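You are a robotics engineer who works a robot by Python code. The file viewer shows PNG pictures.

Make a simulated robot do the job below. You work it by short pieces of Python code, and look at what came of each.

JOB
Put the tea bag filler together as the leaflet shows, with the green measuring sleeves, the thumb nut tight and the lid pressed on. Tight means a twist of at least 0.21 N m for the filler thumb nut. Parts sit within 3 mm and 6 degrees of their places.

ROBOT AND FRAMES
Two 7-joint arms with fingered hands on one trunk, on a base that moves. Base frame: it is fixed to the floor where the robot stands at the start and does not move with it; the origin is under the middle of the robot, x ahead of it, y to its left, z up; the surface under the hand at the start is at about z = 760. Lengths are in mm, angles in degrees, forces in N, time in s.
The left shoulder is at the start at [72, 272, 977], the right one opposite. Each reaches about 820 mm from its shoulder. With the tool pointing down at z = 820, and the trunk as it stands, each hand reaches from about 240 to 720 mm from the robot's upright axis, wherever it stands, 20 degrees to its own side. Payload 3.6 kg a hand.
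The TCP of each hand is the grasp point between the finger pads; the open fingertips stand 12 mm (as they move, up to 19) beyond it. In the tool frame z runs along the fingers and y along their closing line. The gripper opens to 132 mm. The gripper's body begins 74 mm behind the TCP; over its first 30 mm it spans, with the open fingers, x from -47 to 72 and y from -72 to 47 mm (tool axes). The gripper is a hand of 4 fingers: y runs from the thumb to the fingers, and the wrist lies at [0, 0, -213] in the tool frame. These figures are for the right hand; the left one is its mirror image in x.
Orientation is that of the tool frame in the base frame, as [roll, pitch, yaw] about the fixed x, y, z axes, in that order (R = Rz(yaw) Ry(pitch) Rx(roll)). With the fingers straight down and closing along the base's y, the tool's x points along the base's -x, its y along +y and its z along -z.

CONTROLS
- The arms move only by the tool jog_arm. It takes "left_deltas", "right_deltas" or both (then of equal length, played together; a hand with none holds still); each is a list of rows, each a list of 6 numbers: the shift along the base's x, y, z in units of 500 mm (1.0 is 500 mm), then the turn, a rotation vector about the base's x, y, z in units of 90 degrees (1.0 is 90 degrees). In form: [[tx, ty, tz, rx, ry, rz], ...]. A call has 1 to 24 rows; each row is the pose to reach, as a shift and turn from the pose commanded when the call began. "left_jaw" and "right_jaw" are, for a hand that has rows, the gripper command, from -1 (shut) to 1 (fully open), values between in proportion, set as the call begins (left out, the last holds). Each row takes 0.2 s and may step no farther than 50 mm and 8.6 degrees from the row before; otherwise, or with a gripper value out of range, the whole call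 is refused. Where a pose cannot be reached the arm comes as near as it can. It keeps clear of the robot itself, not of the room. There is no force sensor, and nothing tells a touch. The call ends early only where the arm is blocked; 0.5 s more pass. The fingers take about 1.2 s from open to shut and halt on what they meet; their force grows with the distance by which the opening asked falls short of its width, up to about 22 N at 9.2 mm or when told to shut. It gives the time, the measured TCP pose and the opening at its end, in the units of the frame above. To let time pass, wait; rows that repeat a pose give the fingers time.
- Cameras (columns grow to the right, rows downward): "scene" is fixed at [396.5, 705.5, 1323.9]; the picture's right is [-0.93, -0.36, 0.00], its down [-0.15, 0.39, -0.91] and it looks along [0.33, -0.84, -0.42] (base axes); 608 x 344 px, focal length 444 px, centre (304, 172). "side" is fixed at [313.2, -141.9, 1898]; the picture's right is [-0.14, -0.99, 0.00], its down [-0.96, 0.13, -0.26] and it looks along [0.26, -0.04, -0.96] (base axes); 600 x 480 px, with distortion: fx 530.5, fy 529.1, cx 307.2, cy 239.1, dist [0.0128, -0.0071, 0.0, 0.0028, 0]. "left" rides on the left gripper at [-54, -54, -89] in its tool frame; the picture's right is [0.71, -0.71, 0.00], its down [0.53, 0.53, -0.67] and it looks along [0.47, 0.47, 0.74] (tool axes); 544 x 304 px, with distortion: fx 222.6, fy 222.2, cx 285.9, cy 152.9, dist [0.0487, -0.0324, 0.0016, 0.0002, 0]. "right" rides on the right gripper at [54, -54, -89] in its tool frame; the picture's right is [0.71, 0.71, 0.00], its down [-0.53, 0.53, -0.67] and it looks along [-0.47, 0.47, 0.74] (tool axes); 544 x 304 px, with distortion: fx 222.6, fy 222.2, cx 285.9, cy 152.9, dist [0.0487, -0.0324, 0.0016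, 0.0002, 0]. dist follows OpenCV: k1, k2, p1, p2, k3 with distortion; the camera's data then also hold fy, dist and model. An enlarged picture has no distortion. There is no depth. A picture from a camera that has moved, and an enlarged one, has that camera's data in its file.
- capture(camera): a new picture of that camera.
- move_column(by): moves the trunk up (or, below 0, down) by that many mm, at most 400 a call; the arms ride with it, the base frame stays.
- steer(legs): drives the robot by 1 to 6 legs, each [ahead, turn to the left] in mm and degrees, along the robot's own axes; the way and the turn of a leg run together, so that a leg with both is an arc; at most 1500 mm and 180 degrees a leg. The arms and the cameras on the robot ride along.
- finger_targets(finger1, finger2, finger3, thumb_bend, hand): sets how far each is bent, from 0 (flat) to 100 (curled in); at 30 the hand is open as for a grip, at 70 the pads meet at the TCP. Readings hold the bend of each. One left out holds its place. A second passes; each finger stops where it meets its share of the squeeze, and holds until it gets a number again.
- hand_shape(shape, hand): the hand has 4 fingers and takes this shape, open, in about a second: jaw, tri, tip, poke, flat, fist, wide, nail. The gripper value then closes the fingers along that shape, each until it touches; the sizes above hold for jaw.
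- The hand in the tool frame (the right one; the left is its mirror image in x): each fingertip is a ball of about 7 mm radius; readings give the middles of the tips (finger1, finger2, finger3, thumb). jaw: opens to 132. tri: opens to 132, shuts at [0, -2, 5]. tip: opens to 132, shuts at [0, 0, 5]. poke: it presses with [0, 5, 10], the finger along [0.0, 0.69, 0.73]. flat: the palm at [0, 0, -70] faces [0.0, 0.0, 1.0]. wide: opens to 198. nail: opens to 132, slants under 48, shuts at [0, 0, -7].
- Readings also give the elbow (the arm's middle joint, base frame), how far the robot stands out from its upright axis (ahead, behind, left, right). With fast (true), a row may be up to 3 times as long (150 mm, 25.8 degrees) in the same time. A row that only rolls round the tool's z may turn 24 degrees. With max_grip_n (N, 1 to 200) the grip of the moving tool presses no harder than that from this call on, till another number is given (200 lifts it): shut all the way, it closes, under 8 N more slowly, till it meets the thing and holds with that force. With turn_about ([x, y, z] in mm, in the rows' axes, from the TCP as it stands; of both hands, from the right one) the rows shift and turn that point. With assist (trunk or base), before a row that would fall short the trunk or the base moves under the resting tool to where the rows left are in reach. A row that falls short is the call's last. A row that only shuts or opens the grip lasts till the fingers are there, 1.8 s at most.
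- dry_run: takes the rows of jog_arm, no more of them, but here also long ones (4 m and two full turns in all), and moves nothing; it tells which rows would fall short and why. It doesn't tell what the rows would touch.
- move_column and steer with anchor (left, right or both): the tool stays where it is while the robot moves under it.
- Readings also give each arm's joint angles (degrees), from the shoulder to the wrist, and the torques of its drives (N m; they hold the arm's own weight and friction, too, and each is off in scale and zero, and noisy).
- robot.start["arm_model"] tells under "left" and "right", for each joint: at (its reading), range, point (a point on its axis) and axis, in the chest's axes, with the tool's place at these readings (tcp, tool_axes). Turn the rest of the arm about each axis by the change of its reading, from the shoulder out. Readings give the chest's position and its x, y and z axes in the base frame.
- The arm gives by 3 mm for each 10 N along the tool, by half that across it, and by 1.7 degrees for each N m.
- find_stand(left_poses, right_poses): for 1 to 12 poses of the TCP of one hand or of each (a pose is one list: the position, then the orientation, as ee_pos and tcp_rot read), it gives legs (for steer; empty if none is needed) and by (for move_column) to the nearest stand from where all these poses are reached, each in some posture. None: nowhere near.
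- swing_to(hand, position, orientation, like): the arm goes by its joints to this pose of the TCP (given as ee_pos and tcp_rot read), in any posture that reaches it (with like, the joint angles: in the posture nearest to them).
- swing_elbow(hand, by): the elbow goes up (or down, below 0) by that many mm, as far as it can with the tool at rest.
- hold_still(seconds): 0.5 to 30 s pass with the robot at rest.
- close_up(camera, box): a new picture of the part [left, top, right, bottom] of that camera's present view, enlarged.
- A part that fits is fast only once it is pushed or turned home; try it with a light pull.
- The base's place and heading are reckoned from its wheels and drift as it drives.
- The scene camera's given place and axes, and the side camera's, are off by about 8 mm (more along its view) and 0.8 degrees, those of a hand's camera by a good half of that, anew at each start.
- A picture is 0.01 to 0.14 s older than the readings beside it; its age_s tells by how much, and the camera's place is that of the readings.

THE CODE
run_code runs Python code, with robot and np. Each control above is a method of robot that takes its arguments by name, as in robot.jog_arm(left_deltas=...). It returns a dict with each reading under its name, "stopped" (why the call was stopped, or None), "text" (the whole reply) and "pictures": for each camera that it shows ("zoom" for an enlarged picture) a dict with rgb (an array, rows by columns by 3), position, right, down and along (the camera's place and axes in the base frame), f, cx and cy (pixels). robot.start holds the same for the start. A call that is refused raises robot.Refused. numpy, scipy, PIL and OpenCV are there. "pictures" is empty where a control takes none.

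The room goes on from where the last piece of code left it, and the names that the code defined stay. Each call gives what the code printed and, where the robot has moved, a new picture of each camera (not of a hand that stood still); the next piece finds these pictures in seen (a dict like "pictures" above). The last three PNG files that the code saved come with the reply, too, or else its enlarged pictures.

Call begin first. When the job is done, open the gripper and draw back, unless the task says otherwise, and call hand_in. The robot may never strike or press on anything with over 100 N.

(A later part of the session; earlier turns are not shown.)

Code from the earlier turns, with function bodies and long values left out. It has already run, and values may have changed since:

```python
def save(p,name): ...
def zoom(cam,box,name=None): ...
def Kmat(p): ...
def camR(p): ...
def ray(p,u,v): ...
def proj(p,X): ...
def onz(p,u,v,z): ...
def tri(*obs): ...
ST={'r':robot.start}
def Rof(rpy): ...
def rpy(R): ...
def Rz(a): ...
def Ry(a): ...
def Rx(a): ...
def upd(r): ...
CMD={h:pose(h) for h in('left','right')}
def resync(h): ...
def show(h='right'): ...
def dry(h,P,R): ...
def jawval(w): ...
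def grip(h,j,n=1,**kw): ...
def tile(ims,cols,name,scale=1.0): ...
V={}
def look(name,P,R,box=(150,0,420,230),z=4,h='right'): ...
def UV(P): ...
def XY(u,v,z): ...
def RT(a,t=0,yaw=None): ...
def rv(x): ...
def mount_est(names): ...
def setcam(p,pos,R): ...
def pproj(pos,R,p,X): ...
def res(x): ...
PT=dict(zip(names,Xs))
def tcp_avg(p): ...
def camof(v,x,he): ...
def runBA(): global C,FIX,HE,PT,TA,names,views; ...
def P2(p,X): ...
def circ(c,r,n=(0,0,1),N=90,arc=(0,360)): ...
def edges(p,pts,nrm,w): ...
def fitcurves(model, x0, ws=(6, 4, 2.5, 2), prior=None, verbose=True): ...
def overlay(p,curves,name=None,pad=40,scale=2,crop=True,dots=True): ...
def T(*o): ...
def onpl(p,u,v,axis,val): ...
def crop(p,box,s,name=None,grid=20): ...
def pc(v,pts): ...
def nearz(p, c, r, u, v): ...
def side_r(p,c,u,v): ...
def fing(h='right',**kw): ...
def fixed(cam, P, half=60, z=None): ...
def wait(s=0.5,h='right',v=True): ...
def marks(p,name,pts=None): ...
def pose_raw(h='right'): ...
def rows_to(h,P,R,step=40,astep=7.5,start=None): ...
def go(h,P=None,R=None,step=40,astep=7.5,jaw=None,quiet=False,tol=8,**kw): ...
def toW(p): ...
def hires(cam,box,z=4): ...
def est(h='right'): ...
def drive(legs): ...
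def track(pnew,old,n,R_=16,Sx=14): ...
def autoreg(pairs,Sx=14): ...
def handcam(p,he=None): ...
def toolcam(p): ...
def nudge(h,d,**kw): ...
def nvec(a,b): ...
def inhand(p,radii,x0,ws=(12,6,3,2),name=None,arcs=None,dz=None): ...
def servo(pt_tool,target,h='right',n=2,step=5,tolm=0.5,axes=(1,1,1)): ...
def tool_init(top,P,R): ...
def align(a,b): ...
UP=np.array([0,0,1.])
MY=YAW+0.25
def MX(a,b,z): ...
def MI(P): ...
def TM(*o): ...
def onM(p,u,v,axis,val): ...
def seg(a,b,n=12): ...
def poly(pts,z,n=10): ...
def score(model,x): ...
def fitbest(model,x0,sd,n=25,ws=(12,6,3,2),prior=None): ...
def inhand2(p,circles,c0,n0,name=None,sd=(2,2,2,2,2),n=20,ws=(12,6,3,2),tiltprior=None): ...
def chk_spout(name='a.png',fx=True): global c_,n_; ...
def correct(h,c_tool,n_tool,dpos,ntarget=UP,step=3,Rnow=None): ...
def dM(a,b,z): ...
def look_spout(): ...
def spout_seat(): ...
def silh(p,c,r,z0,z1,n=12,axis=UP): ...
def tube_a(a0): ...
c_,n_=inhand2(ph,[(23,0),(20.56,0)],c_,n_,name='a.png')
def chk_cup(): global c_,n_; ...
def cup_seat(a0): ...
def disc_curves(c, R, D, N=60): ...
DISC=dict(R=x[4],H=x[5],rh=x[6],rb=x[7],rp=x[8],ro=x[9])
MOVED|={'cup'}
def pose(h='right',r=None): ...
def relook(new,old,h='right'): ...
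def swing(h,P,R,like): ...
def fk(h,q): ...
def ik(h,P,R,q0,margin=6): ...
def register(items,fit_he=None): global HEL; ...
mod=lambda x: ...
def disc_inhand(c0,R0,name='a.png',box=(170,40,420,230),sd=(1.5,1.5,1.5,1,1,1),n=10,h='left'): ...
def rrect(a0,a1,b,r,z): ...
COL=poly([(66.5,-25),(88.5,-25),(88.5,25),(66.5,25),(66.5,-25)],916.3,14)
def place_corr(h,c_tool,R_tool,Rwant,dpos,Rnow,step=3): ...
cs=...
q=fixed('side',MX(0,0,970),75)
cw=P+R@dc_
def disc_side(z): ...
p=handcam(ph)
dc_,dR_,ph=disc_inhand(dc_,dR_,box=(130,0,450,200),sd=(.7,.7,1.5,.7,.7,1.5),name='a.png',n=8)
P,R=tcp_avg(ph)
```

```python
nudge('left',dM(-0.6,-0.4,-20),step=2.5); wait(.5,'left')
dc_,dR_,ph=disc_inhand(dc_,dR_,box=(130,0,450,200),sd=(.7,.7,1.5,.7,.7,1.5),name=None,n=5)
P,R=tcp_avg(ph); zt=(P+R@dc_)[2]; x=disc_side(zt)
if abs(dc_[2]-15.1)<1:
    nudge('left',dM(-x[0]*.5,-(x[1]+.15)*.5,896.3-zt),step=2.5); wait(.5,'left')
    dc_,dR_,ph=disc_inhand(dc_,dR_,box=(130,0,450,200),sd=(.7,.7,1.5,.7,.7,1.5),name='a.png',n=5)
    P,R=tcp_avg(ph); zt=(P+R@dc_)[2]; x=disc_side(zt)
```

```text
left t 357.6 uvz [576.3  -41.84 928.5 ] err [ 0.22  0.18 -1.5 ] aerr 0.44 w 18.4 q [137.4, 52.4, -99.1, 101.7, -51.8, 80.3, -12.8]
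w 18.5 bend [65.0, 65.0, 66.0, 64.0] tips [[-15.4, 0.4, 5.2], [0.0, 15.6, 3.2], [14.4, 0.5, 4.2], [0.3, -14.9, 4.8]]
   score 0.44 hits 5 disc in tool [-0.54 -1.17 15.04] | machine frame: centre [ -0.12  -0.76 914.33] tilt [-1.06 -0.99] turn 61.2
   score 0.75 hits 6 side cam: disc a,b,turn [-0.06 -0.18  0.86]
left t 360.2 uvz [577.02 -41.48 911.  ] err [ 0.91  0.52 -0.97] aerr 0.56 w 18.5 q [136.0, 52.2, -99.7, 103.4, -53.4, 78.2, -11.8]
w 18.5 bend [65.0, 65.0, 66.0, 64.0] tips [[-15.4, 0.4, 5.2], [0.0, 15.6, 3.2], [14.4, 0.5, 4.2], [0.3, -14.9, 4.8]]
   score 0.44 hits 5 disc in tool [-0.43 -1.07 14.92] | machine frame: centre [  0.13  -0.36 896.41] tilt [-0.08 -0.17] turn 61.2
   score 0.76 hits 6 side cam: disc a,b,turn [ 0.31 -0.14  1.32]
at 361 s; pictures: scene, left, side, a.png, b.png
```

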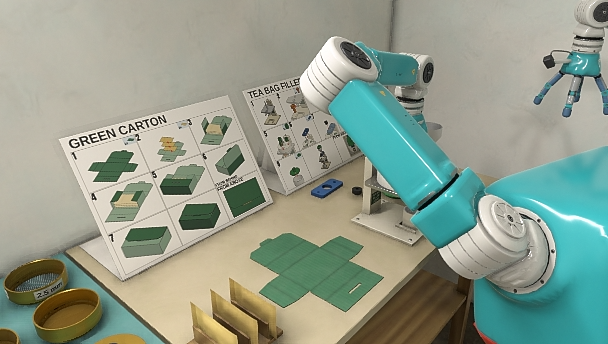

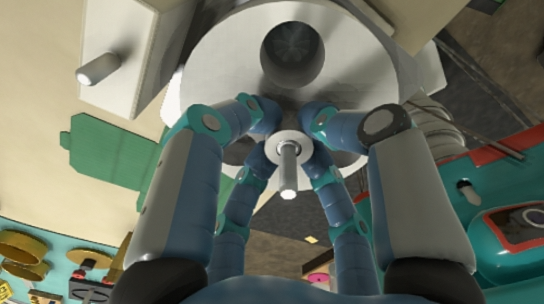

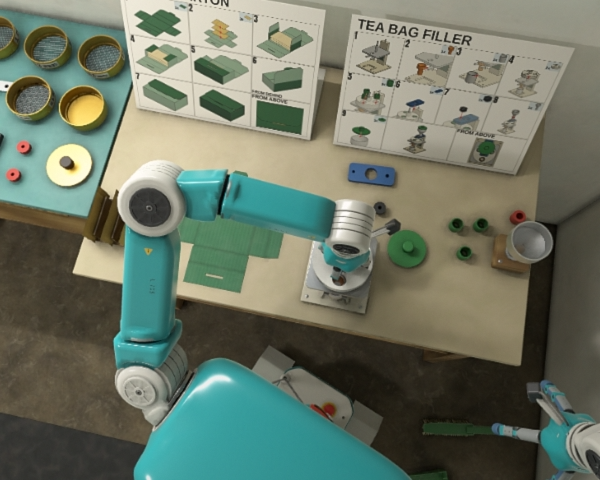

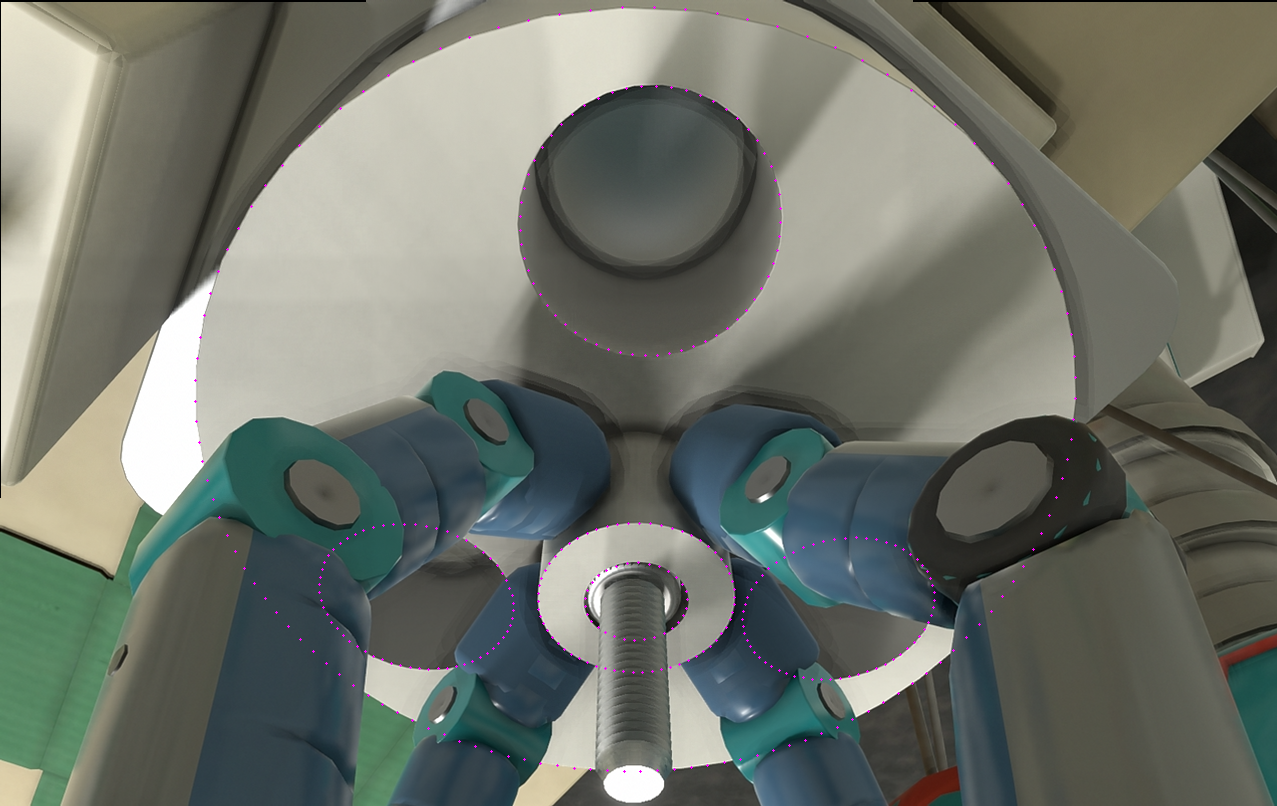

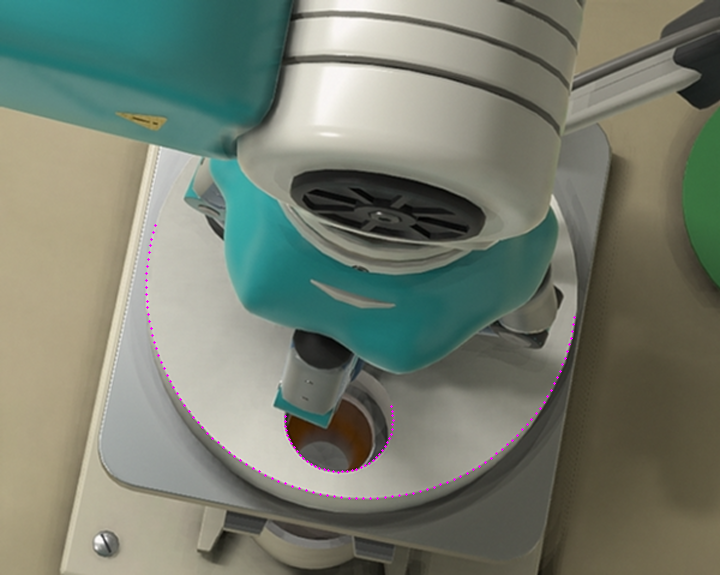

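```python
go('left',CMD['left'][0]+[0,0,-0.3],Rz(-1.3)@CMD['left'][1]); wait(.5,'left',False)
grip('left',jawval(45)); wait(.5,'left')
nudge('left',[0,0,75],step=12)
ph=hires('left',(170,0,420,200),4); p=handcam(ph)
mod=lambda x:[(p,c) for c in disc_curves(MX(*x[:3]),Rz(MY+x[3]),DISC)]
x=fitbest(mod,[0,0,896,60],(1,1,1,1),n=6); print('disc',x); overlay(p,[c for _,c in mod(x)],'a.png',crop=False,scale=1)
go('left',XY(560,150,1010),step=30)
x=disc_side(896)
```

```text
left t 361.4 uvz [576.86 -41.33 910.8 ] err [ 0.75  0.68 -0.87] aerr 0.60 w 18.5 q [135.8, 52.3, -99.4, 103.5, -53.5, 78.4, -12.7]
left width 44.3 bend [57.0, 57.0, 57.0, 57.0] tips [[-28.2, 0.1, 5.9], [-0.6, 29.6, 4.8], [28.8, -0.7, 5.2], [-0.3, -29.1, 5.2]]
w 44.4 bend [57.0, 57.0, 56.0, 57.0] tips [[-28.2, 0.1, 5.9], [-0.6, 29.6, 4.8], [28.8, -0.7, 5.2], [-0.3, -28.9, 5.0]]
left t 365.8 uvz [574.98 -40.5  986.4 ] err [-1.13  1.51 -0.27] aerr 0.48 w 44.4 q [141.1, 52.3, -96.5, 94.9, -47.7, 88.3, -16.7]
   score 0.51 hits 6 disc [ -0.23   0.55 895.87  59.97]
left t 367.6 uvz [ 558.02  151.3  1009.8 ] err [-1.98  1.3  -0.2 ] aerr 0.36 w 44.4 q [146.6, 86.8, -96.6, 116.2, -47.7, 100.3, -23.7]
   score 0.86 hits 6 side cam: disc a,b,turn [ 0.02 -0.    0.13]
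at 368 s; pictures: scene, left, side, a.png, b.png
```

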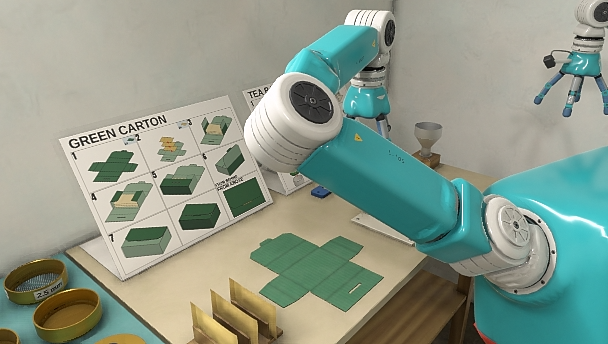

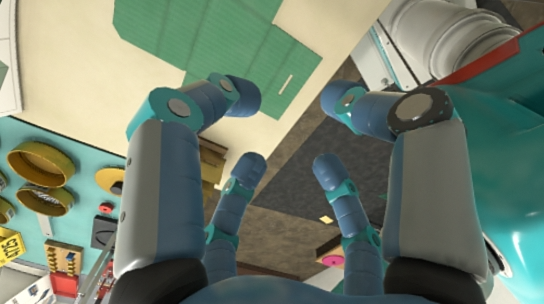

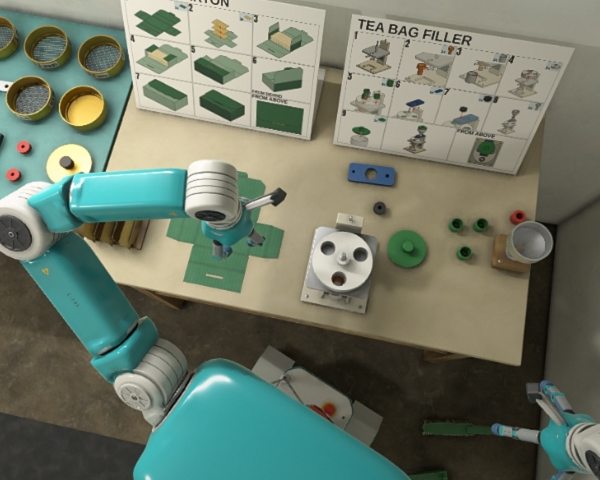

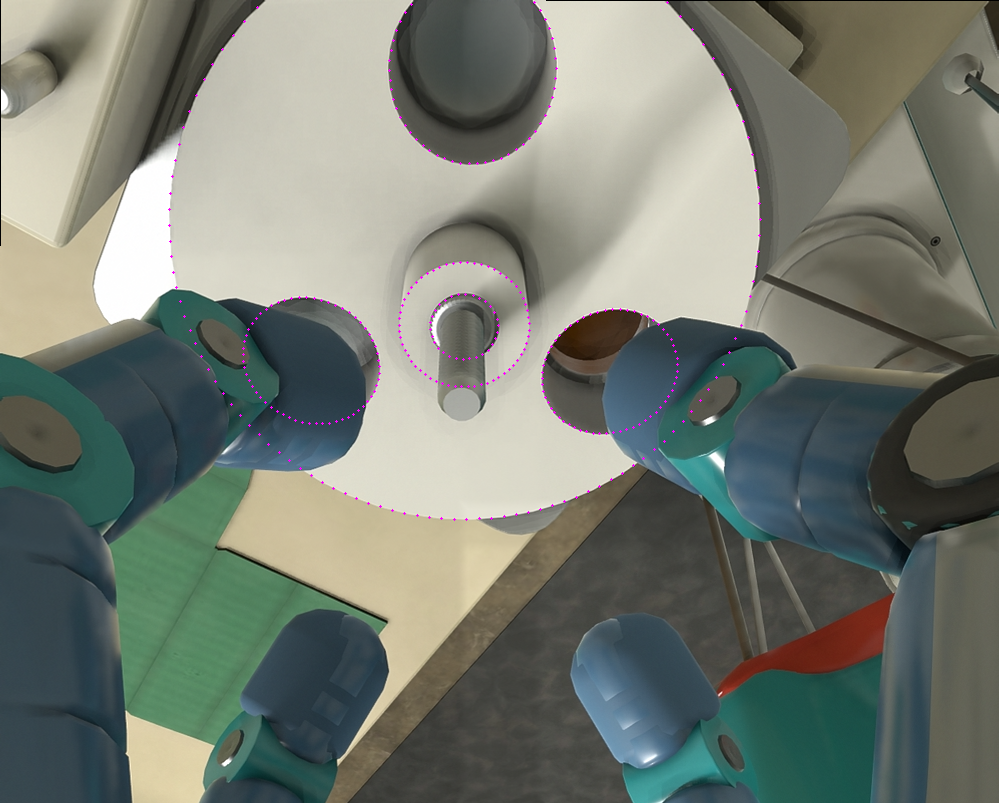

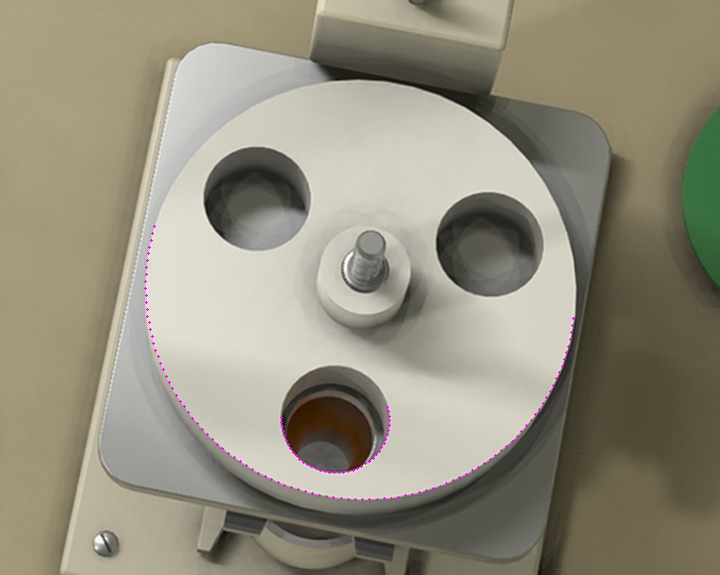

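```python
drive([[0,42]])
bx,by,bh=ST['r']['robot x, y, heading']
go('left',np.array([bx,by,0])+Rz(bh)@np.array([200,420,900]),Rz(25)@CMD['left'][1])
go('right',XY(540,-80,1025),RT(255),jaw=1)
relook('r5','v4'); relook('r6','v5')
marks(handcam(V['r5']),'a.png');marks(handcam(V['r6']),'b.png')
```

```text
t: 370.3 [116.6, -41.4, 2.5] [449.0, 260.0, 580.0, 603.0]
left t 374.1 uvz [151.38 462.73 899.3 ] err [ 0.35 -1.77 -0.7 ] aerr 1.98 w 44.6 q [92.2, 149.0, -58.5, 145.1, -49.4, 94.1, -37.8]
right t 376.1 uvz [ 540.83  -82.9  1024.1 ] err [ 0.83 -2.9  -0.9 ] aerr 0.51 w 131.2 q [151.4, 77.7, -98.4, 114.1, -43.4, 96.9, -78.7]
right t 377.2 uvz [ 539.87   -0.21 1028.3 ] err [ 0.25 -0.96  0.01] aerr 0.52 w 131.2 q [149.0, 63.0, -96.7, 103.9, -42.1, 93.4, -80.4]
r5 (865, 919, 3) 8.0 meas-cmd [-0.49 -1.39  0.31] [-0.29 -0.14 -0.41]
right t 379.7 uvz [ 489.95  -52.98 1018.8 ] err [ 0.93 -1.35  0.85] aerr 0.25 w 131.2 q [144.7, 72.9, -84.0, 119.0, -40.8, 95.5, -124.9]
r6 (865, 919, 3) 9.5 meas-cmd [ 0.62 -1.39  0.85] [ 0.3  -0.19 -0.22]
BL [676.2 240.2]; BR [487.2 456.3]; FR [207.5 283.6]; b1 [843.  516.8]; b2 [726.1 620. ]; bc [779.3 572.9]; cup [182.7 495.3]; g1 [409.9 749.8]; g2 [374.7 801.8]; g3 [298.4 735.3]; hole [327.  308.5]; knob [403.3 593.8]; nut [622.3 553.4]; pin [660.4 617.9]; sp [442.7 516.6]; ss [224.9 808.2]; 
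BL [550.2 501.6]; BR [298.7 504.7]; FL [592.8 174.1]; FR [268.5 178.6]; b1 [439.8 733.5]; b2 [307.9 740.5]; bc [371.  737.1]; cup [ 60.1 302.8]; hole [443.1 378.6]; knob [128.2 541.3]; nut [304.8 648.1]; pin [442.  789.9]; sp [452.9 642.9]; spout [884.5 118.5];
at 380 s; pictures: scene, right, left, side, a.png, b.png
```

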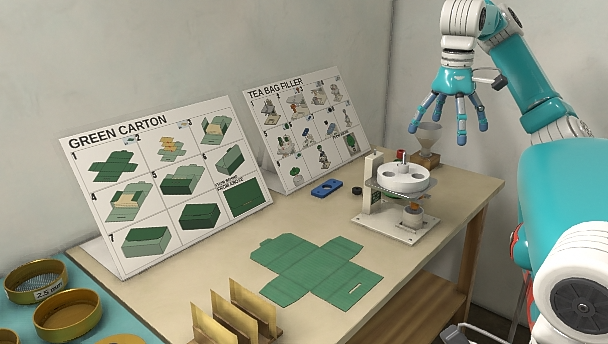

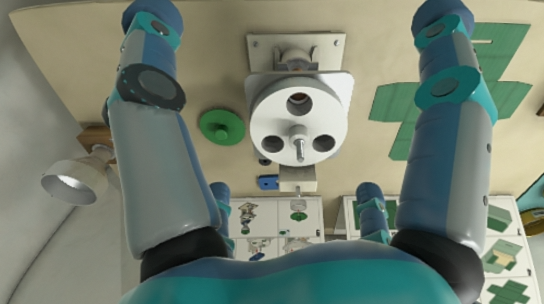

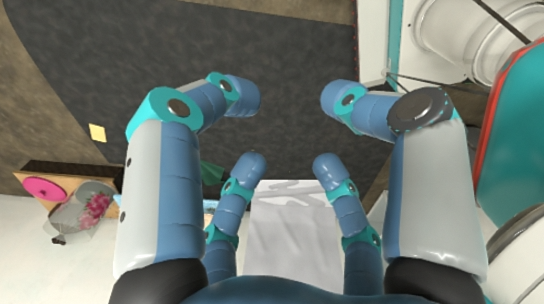

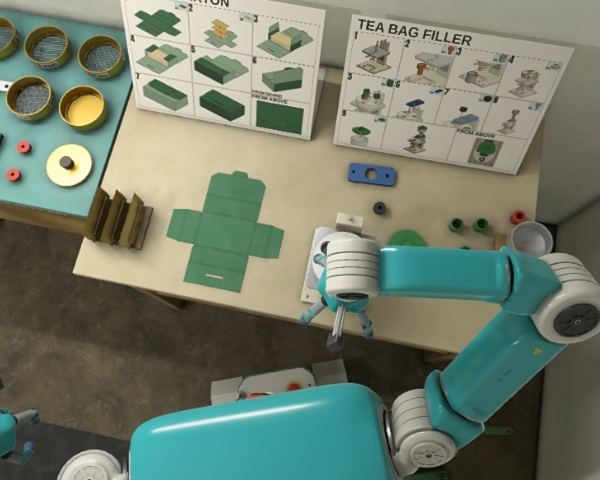

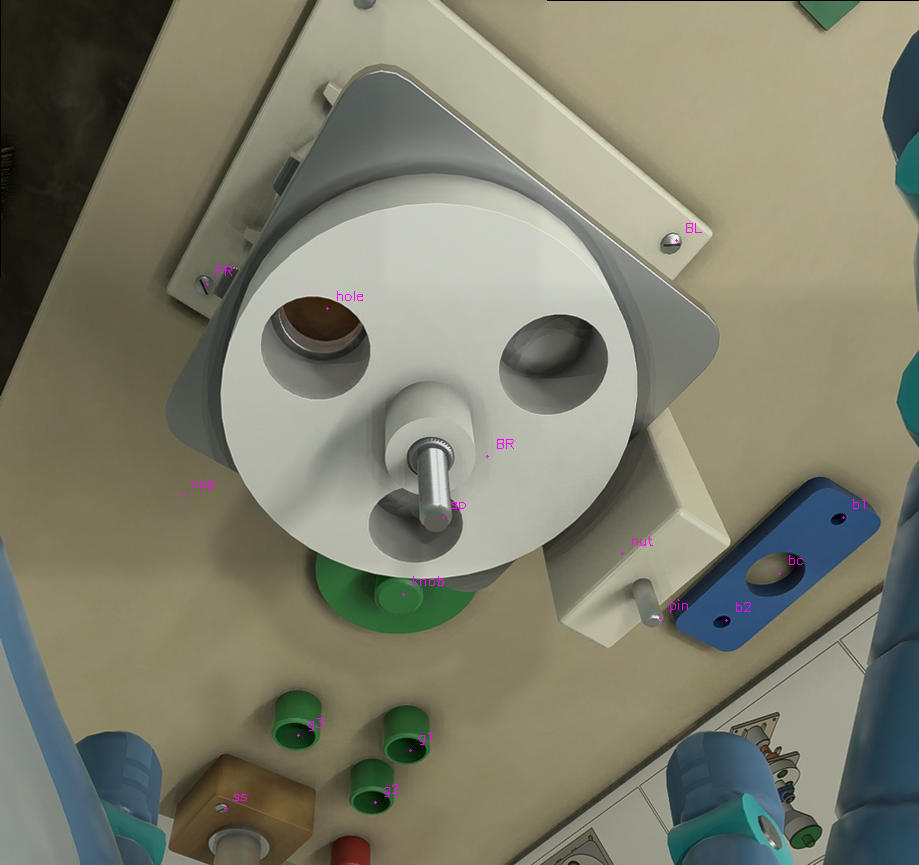

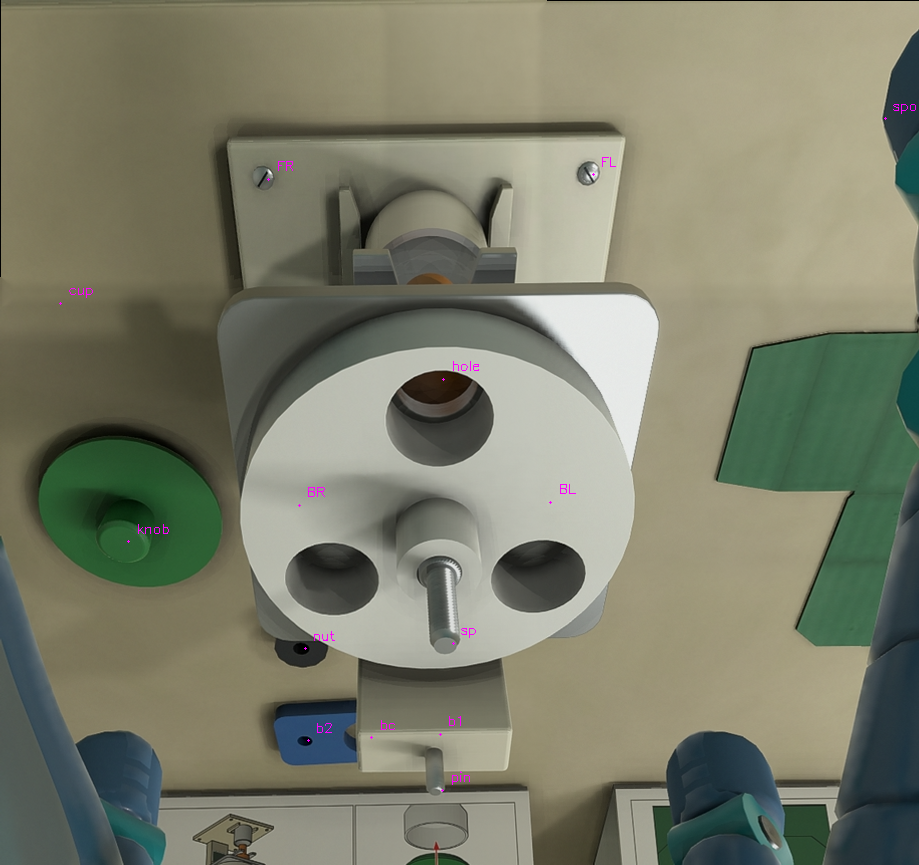

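```python
MOVED|={'hole'}
autoreg([('r5','v4'),('r6','v5')],Sx=22)
g=PT['g1']; Rg=RT(237)
go('right',XY(620,-180,1010),Rg,jaw=jawval(48),max_grip_n=8)
go('right',g+[0,0,150],Rg)
go('right',g+[0,0,40],Rg,step=25)
ph=hires('right',(225,40,361,170),4); p=handcam(ph)
x=fitbest(lambda x:[(p,circ(x[:3],11.33))],g,(1.5,1.5,.5),n=10,prior=lambda x:[(x[2]-784)/.1]); print(UV(x),UV(g))
for z0,z1 in[(765,780)]:
    r=fitbest(lambda r:[(p,s) for s in silh(p,np.r_[x[:2],0],r[0],z0,z1)],[14],(.4,),n=6,ws=(4,2)); print('outer r',r)
r2=fitbest(lambda r:[(p,circ(x,r[0]))],[13],(.3,),n=6,ws=(2,2)); print('top outer r',r2)
overlay(p,[circ(x,11.33),circ(x-[0,0,24],r[0])],'a.png',crop=False,scale=1.6); gx=x
```

```text
r5 ['sp', 'pin', 'FR', 'BL', 'knob', 'g3', 'g1', 'g2', 'b1', 'b2', 'bc', 'ss']
r6 ['pin', 'FR', 'FL', 'knob', 'nut', 'b2']
drift [1.22 1.2  0.1 ] he [ 0.  0. -0. -0.  0.  0.] 
per view [[ 0.15 -0.14  0.09  0.02 -0.01  0.01]
 [-0.15  0.14 -0.43  0.05  0.01  0.  ]] max res 2.8
right t 382.8 uvz [ 620.88 -181.67 1010.7 ] err [ 0.88 -1.67  0.7 ] aerr 0.27 w 47.8 q [144.1, 92.3, -99.4, 108.5, -54.2, 105.7, -79.1]
right t 384.3 uvz [ 736.31 -276.1   934.5 ] err [ 0.24 -3.63  0.78] aerr 0.10 w 47.8 q [130.2, 96.1, -106.1, 91.8, -67.5, 98.2, -106.4]
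right t 386.0 uvz [ 737.58 -274.28  823.1 ] err [ 1.51 -1.81 -0.62] aerr 0.10 w 47.8 q [119.4, 97.2, -111.5, 100.4, -71.5, 80.7, -104.3]
   score 0.99 hits 4 [ 736.13 -271.31  786.74] [ 736.07 -272.47  783.72]
   score 0.79 hits 6 outer r [13.84]
   score 0.59 hits 4 top outer r [12.86]
at 386 s; pictures: scene, right, side, a.png
```

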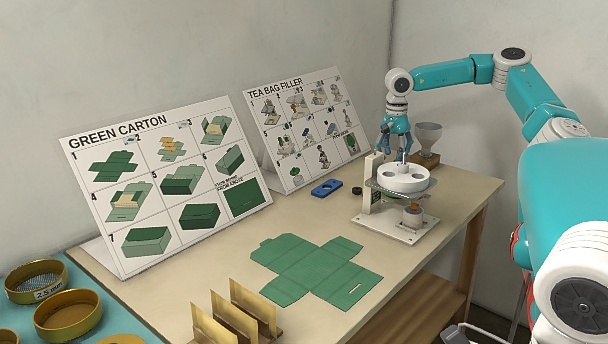

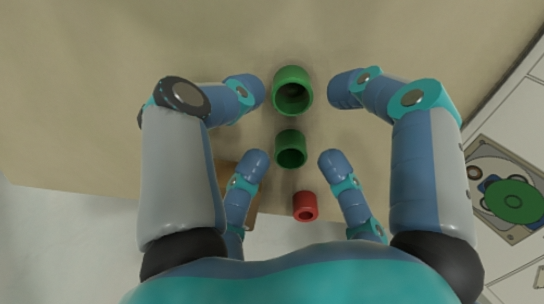

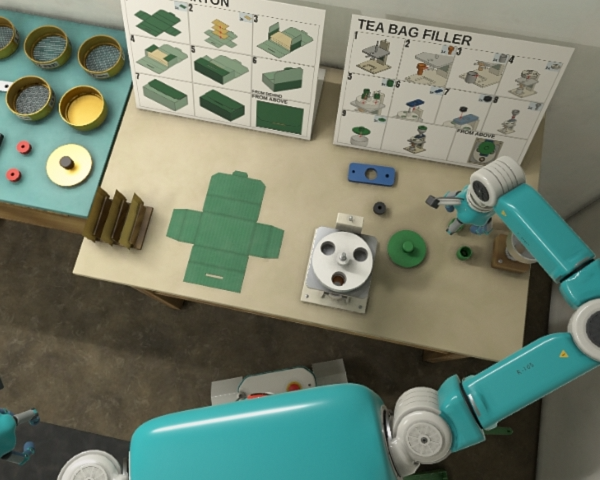

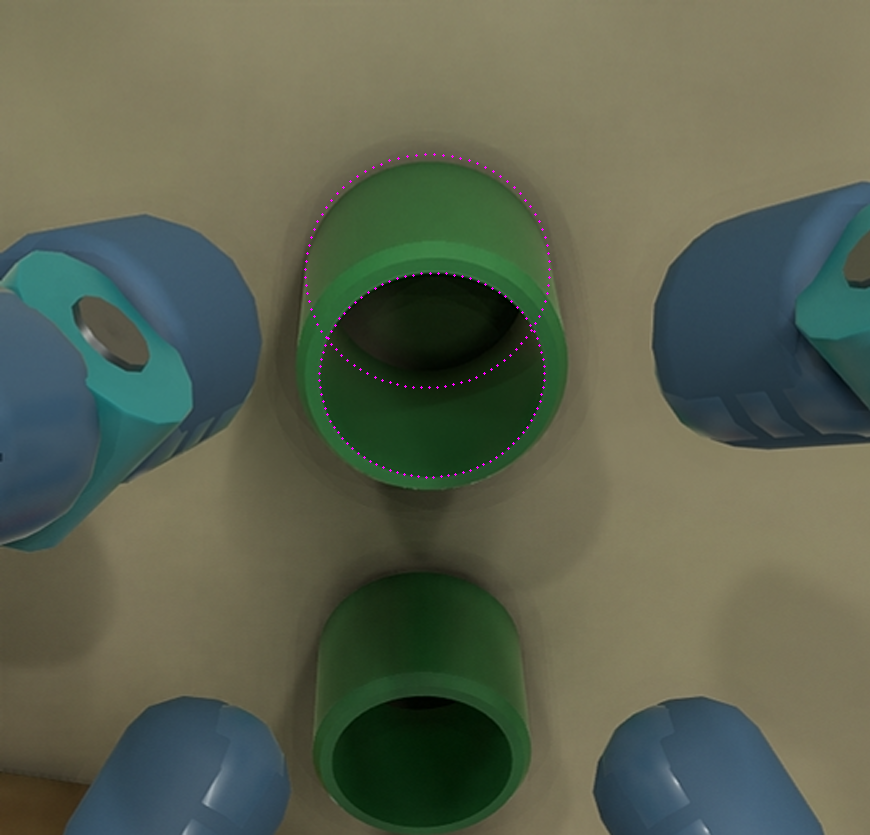

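```python
RI=11.52
def find_round(c0,radii,box=(225,40,361,170),name='a.png',sd=(1.5,1.5,.7),n=10):
    ph=hires('right',box,4); p=handcam(ph)
    x=fitbest(lambda x:[(p,circ(x[:3]+[0,0,d],r)) for r,d in radii],c0,sd,n=n); print('found',UV(x),'expected',UV(c0),'tcp',UV(p['T'][0]))
    if name: overlay(p,[circ(x+[0,0,d],r) for r,d in radii],name,crop=False,scale=1)
    return x,p['T'][0]
def pick_sleeve(g):
    global c_,n_
    x,P=find_round(g,[(RI,0)])
    assert np.linalg.norm(x-g)<5
    nudge('right',x-P+[0,0,8],step=12,quiet=True)
    x,P=find_round(x,[(RI,0)],box=(225,75,361,190),name=None)
    nudge('right',x-P+[0,0,-1.3],step=4)
    grip('right',-1); wait(.8)
    nudge('right',[0,0,30],step=8); wait(.5,v=False)
    ph=hires('right',(225,95,361,171),4); c_,n_=inhand2(ph,[(RI,0),(13.05,0)],np.array([0,0,-1.3]),np.array([0,0,-1.]),name='a.png',sd=(1,1,1,1.5,1.5),n=14)
pick_sleeve(PT['g1']); MOVED.add('g1')
```

```text
score 0.99 hits 8 found [ 736.45 -272.46  784.54] expected [ 736.07 -272.47  783.72] tcp [ 737.2  -273.93  823.9 ]
   score 0.99 hits 5 found [ 736.24 -272.88  783.4 ] expected [ 736.45 -272.46  784.54] tcp [ 734.8  -272.36  791.33]
right t 388.0 uvz [ 737.61 -274.69  782.3 ] err [ 0.86 -3.17 -0.83] aerr 0.10 w 47.8 q [114.3, 96.2, -112.5, 101.7, -73.3, 74.4, -103.5]
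right width 23.9 bend [64.0, 63.0, 63.0, 63.0] tips [[17.1, -0.3, 4.7], [0.0, 18.3, 5.3], [-19.3, 0.0, 4.8], [0.6, -16.7, 4.0]]
w 24.3 bend [64.0, 63.0, 63.0, 63.0] tips [[17.1, -0.3, 4.7], [0.0, 18.3, 5.3], [-19.3, 0.0, 4.8], [0.6, -16.7, 4.0]]
right t 391.8 uvz [ 736.45 -273.19  813.4 ] err [-0.31 -1.67  0.27] aerr 0.10 w 24.3 q [121.7, 97.0, -115.1, 100.8, -71.3, 79.0, -104.2]
   score 0.85 hits 1 in tool [-0.81  0.74 -1.82] n [-0.01 -0.01 -1.  ]
at 392 s; pictures: scene, right, side, a.png
```

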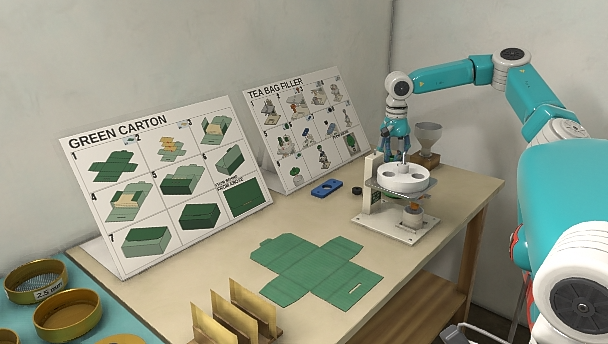

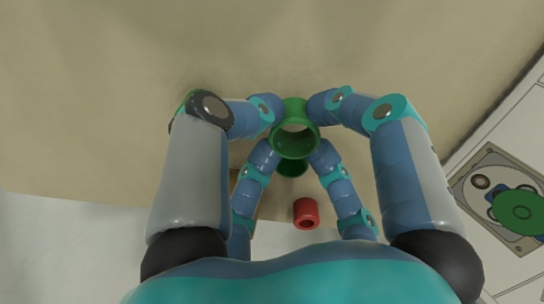

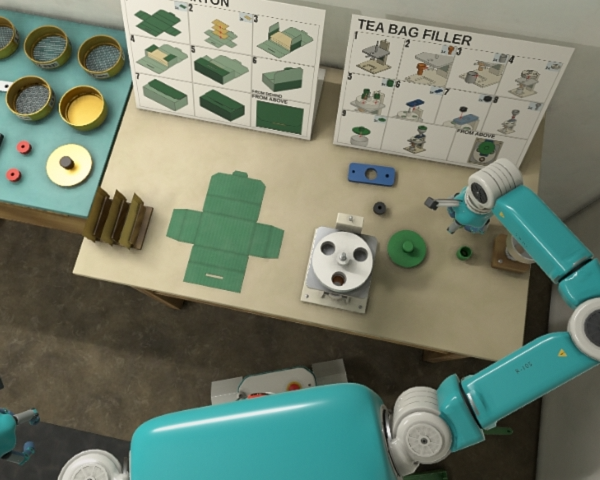

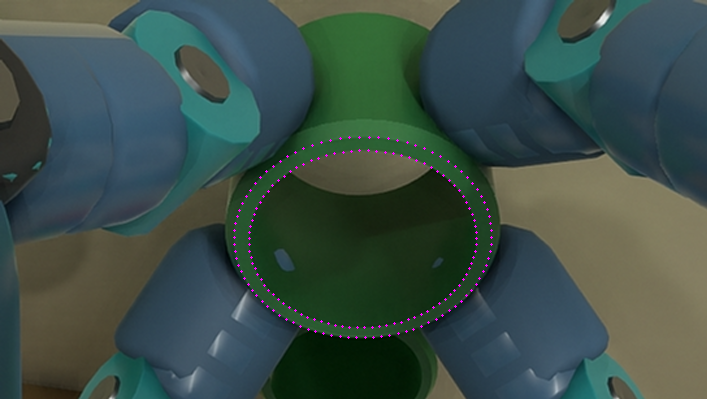

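```python
SLV=[(RI,0),(13.05,0),(RI,-24)]
DT=[60.1]
def hole_c(k,turn=None): return MX(0,-.1,896)+Rz(MY+(DT[0] if turn is None else turn)+120*k)@np.array([37,0,0])
def sleeve_rel(k,name='a.png',n=8):
    global c_,n_
    ph=hires('right',(170,10,410,200),4); c_,n_=inhand2(ph,SLV,c_,n_,sd=(.6,.6,.6,1,1),n=n,ws=(6,3,2)); p=handcam(ph); P,R=p['T']
    mod=lambda x:[(p,c) for c in disc_curves(MX(*x[:3]),Rz(MY+x[3]),DISC)]
    x=fitbest(mod,[0,0,896,DT[0]],(1,1,.7,.7),n=n,ws=(8,4,2)); DT[0]=x[3]
    h=MX(*x[:3])+Rz(MY+x[3]+120*k)@np.array([37,0,0]); foot=P+R@(c_-24*n_)
    print('disc',x,'hole - foot',Rz(-MY)@(h-foot),'tilt',(Rz(-MY)@R@n_*57.3)[:2])
    if name: overlay(p,[c for _,c in mod(x)]+[circ(P+R@(c_+d*n_),r,R@n_,N=50) for r,d in SLV],name,crop=False,scale=1.1)
    return h-foot,R
def over_hole(k,a):
    Rh=align(RT(a,0,MY)@n_,UP)@RT(a,0,MY)
    nudge('right',[0,0,975-CMD['right'][0][2]],step=30,quiet=True)
    go('right',XY(620,-150,1000),Rh,step=35,quiet=True)
    go('right',hole_c(k)+[0,0,100],Rh,step=30,quiet=True)
    go('right',hole_c(k)+[0,0,8+24]-Rh@c_+XY(-.5,1.5,0),Rh,step=15); wait(.5,v=False)
over_hole(1,225)
d,R=sleeve_rel(1)
```

```text
right t 398.1 uvz [540.94 -40.67 926.  ] err [ 0.72 -2.27 -0.17] aerr 0.23 w 24.3 q [142.3, 71.4, -101.7, 123.1, -51.1, 80.5, -42.6]
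   score 0.67 hits 5 in tool [-0.28  0.81 -2.01] n [ 0. -0. -1.]
   score 0.32 hits 2 disc [ -0.28  -1.97 896.11  59.97] hole - foot [-0.09 -0.31 -8.26] tilt [0.5  0.69]
at 399 s; pictures: scene, right, side, a.png
```

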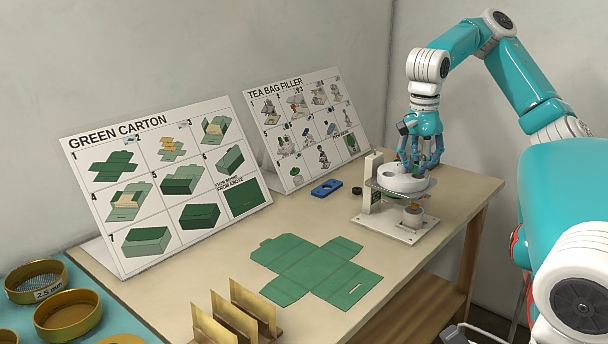

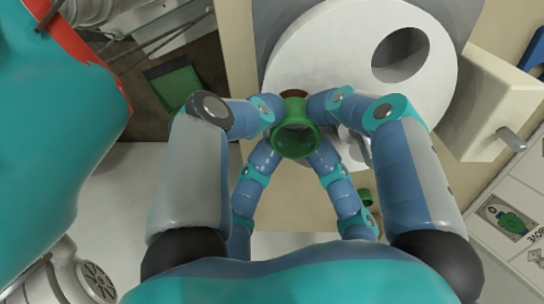

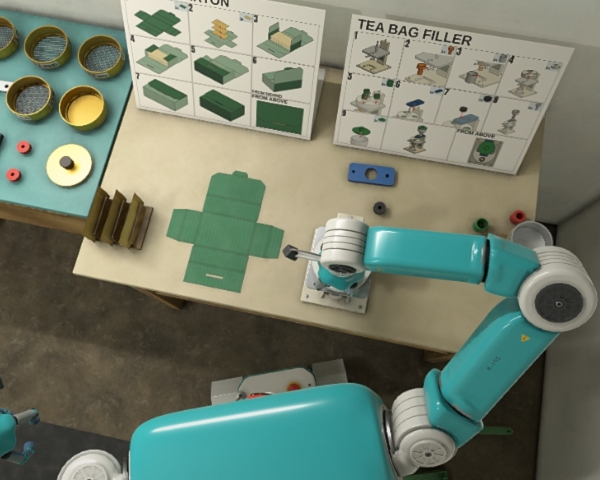

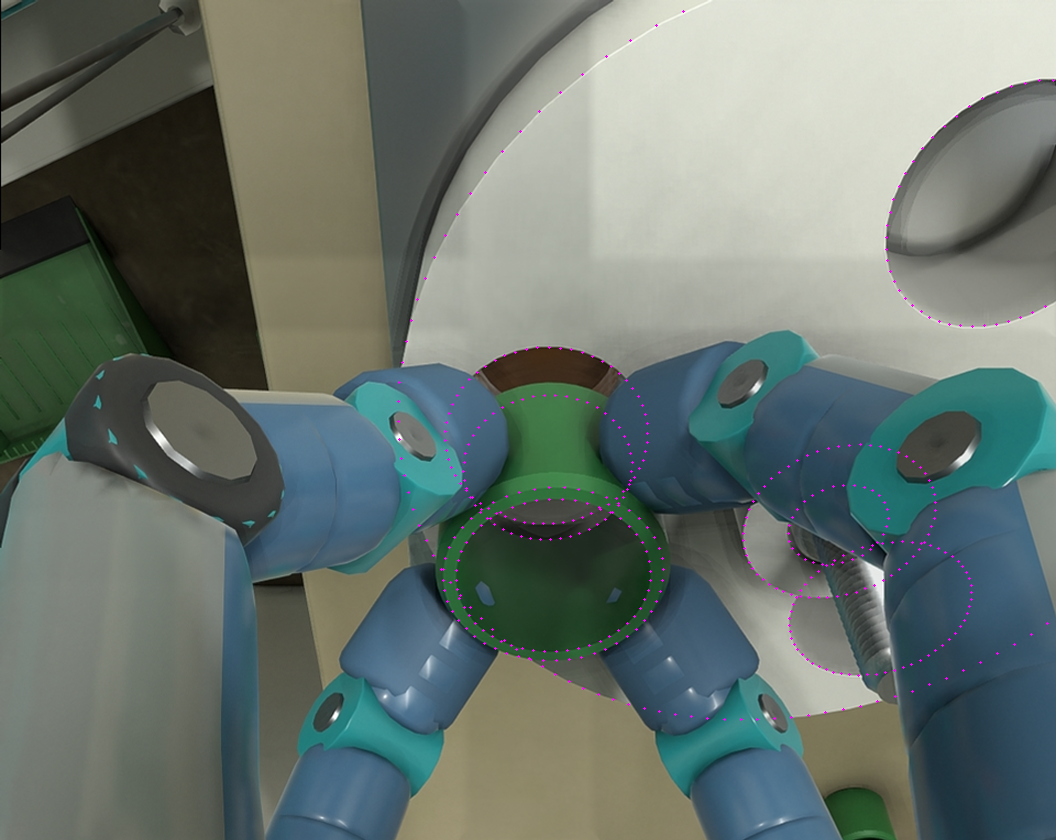

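```python
def insert_sleeve(k,d,R):
    correct('right',c_-24*n_,n_,d+[0,0,2],Rnow=R); wait(.5,v=False)
    d,R=sleeve_rel(k,name=None)
    if np.linalg.norm(d[:2])>0.45:
        nudge('right',d*[1,1,0],quiet=True); wait(.5,v=False); d,R=sleeve_rel(k,name=None)
    nudge('right',d*[.5,.5,1]+[0,0,-7.5],step=1.5); wait(.5)
    return sleeve_rel(k)
d,R=insert_sleeve(1,d,R)
```

```text
right t 399.5 uvz [539.72 -41.42 920.4 ] err [-0.22 -2.44  0.48] aerr 0.33 w 24.5 q [141.8, 71.7, -101.9, 124.3, -52.2, 79.4, -41.9]
   score 0.69 hits 6 in tool [-0.14  0.92 -1.94] n [ 0.01  0.   -1.  ]
   score 0.31 hits 5 disc [ -0.62  -0.4  896.39  60.02] hole - foot [-0.02  0.2  -1.79] tilt [0.67 0.45]
right t 401.7 uvz [540.34 -40.78 910.3 ] err [ 0.41 -1.9  -0.34] aerr 0.33 w 24.2 q [140.9, 71.6, -102.1, 125.4, -53.4, 78.1, -41.2]
w 24.2 bend [64.0, 63.0, 63.0, 63.0] tips [[17.1, -0.3, 4.7], [0.0, 18.3, 5.3], [-18.1, -0.1, 5.1], [0.6, -16.7, 4.0]]
   score 0.69 hits 4 in tool [-0.16  0.98 -1.89] n [ 0.01  0.   -1.  ]
   score 0.28 hits 5 disc [  0.18  -0.87 896.27  59.99] hole - foot [0.11 0.16 7.55] tilt [0.68 0.44]
at 402 s; pictures: scene, right, side, a.png
```

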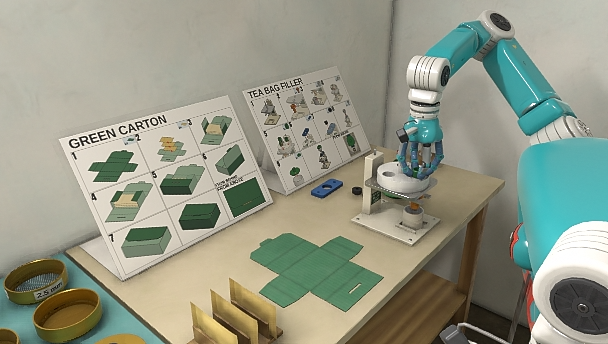

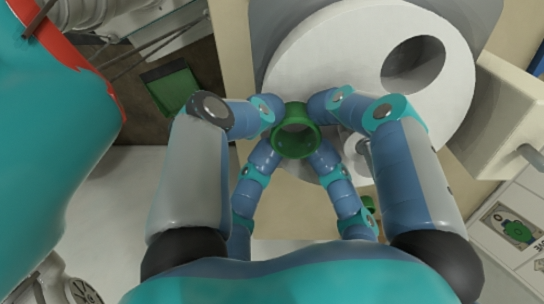

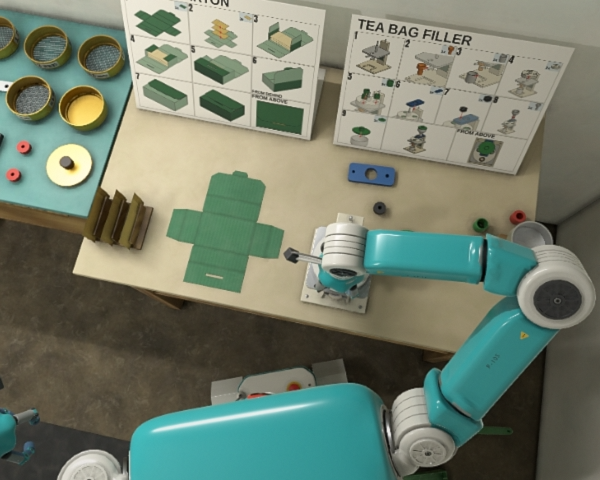

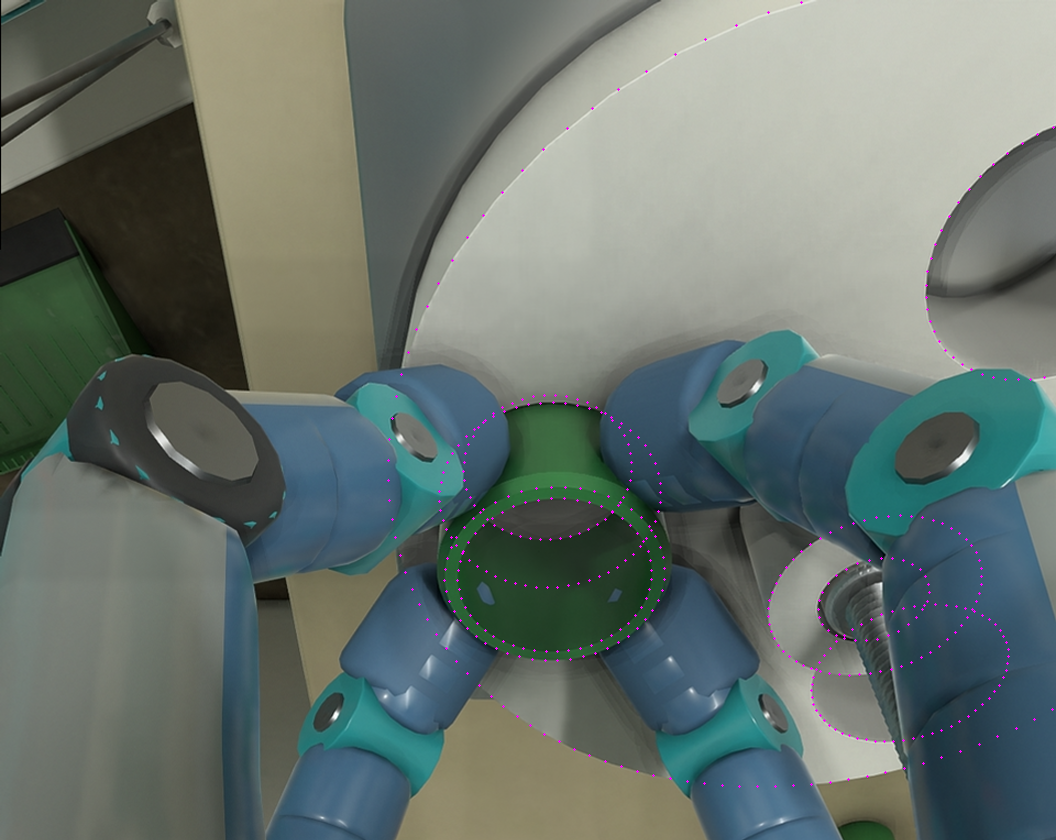

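```python
DONE=[]
def seat_check(ks,name='a.png'):
    ph=hires('right',(170,0,410,170),4); p=handcam(ph)
    mod=lambda x:[(p,c) for c in disc_curves(MX(*x[:3]),Rz(MY+x[3]),DISC)]
    x=fitbest(mod,[0,0,896,DT[0]],(1,1,.7,.7),n=6,ws=(8,4,2)); DT[0]=x[3]; print('disc',x); cs=[]
    for k in ks:
        h=MX(*x[:3])+Rz(MY+x[3]+120*k)@np.array([37,0,0])
        y=fitbest(lambda y:[(p,circ(h+y,r)) for r in (RI,13.05)],[0,0,0],(.3,.3,1),n=8,ws=(6,3,2)); print('sleeve',k,'top - hole',y); cs+=[circ(h+y,RI,N=40)]
    overlay(p,cs,name,crop=False,scale=1.1)
def release_sleeve(k):
    grip('right',jawval(40)); wait(1,v=False)
    nudge('right',[0,0,45],step=10); DONE.append(k); seat_check([k])
release_sleeve(1)
save(fixed('scene',MX(0,0,895),45),'b.png')
```

```text
right width 40.4 bend [58.0, 58.0, 58.0, 58.0] tips [[25.8, 0.2, 5.2], [-0.1, 26.2, 5.5], [-26.9, -0.3, 5.1], [0.4, -25.7, 5.2]]
right t 405.8 uvz [539.58 -40.72 954.9 ] err [-0.35 -1.84 -0.74] aerr 0.26 w 40.9 q [145.0, 72.0, -100.1, 120.2, -48.2, 84.4, -43.8]
   score 0.51 hits 5 disc [  0.39  -0.77 895.94  60.06]
   score 0.89 hits 3 sleeve 1 top - hole [-0.07 -0.74 -0.72]
at 406 s; pictures: scene, right, side, a.png, b.png
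```

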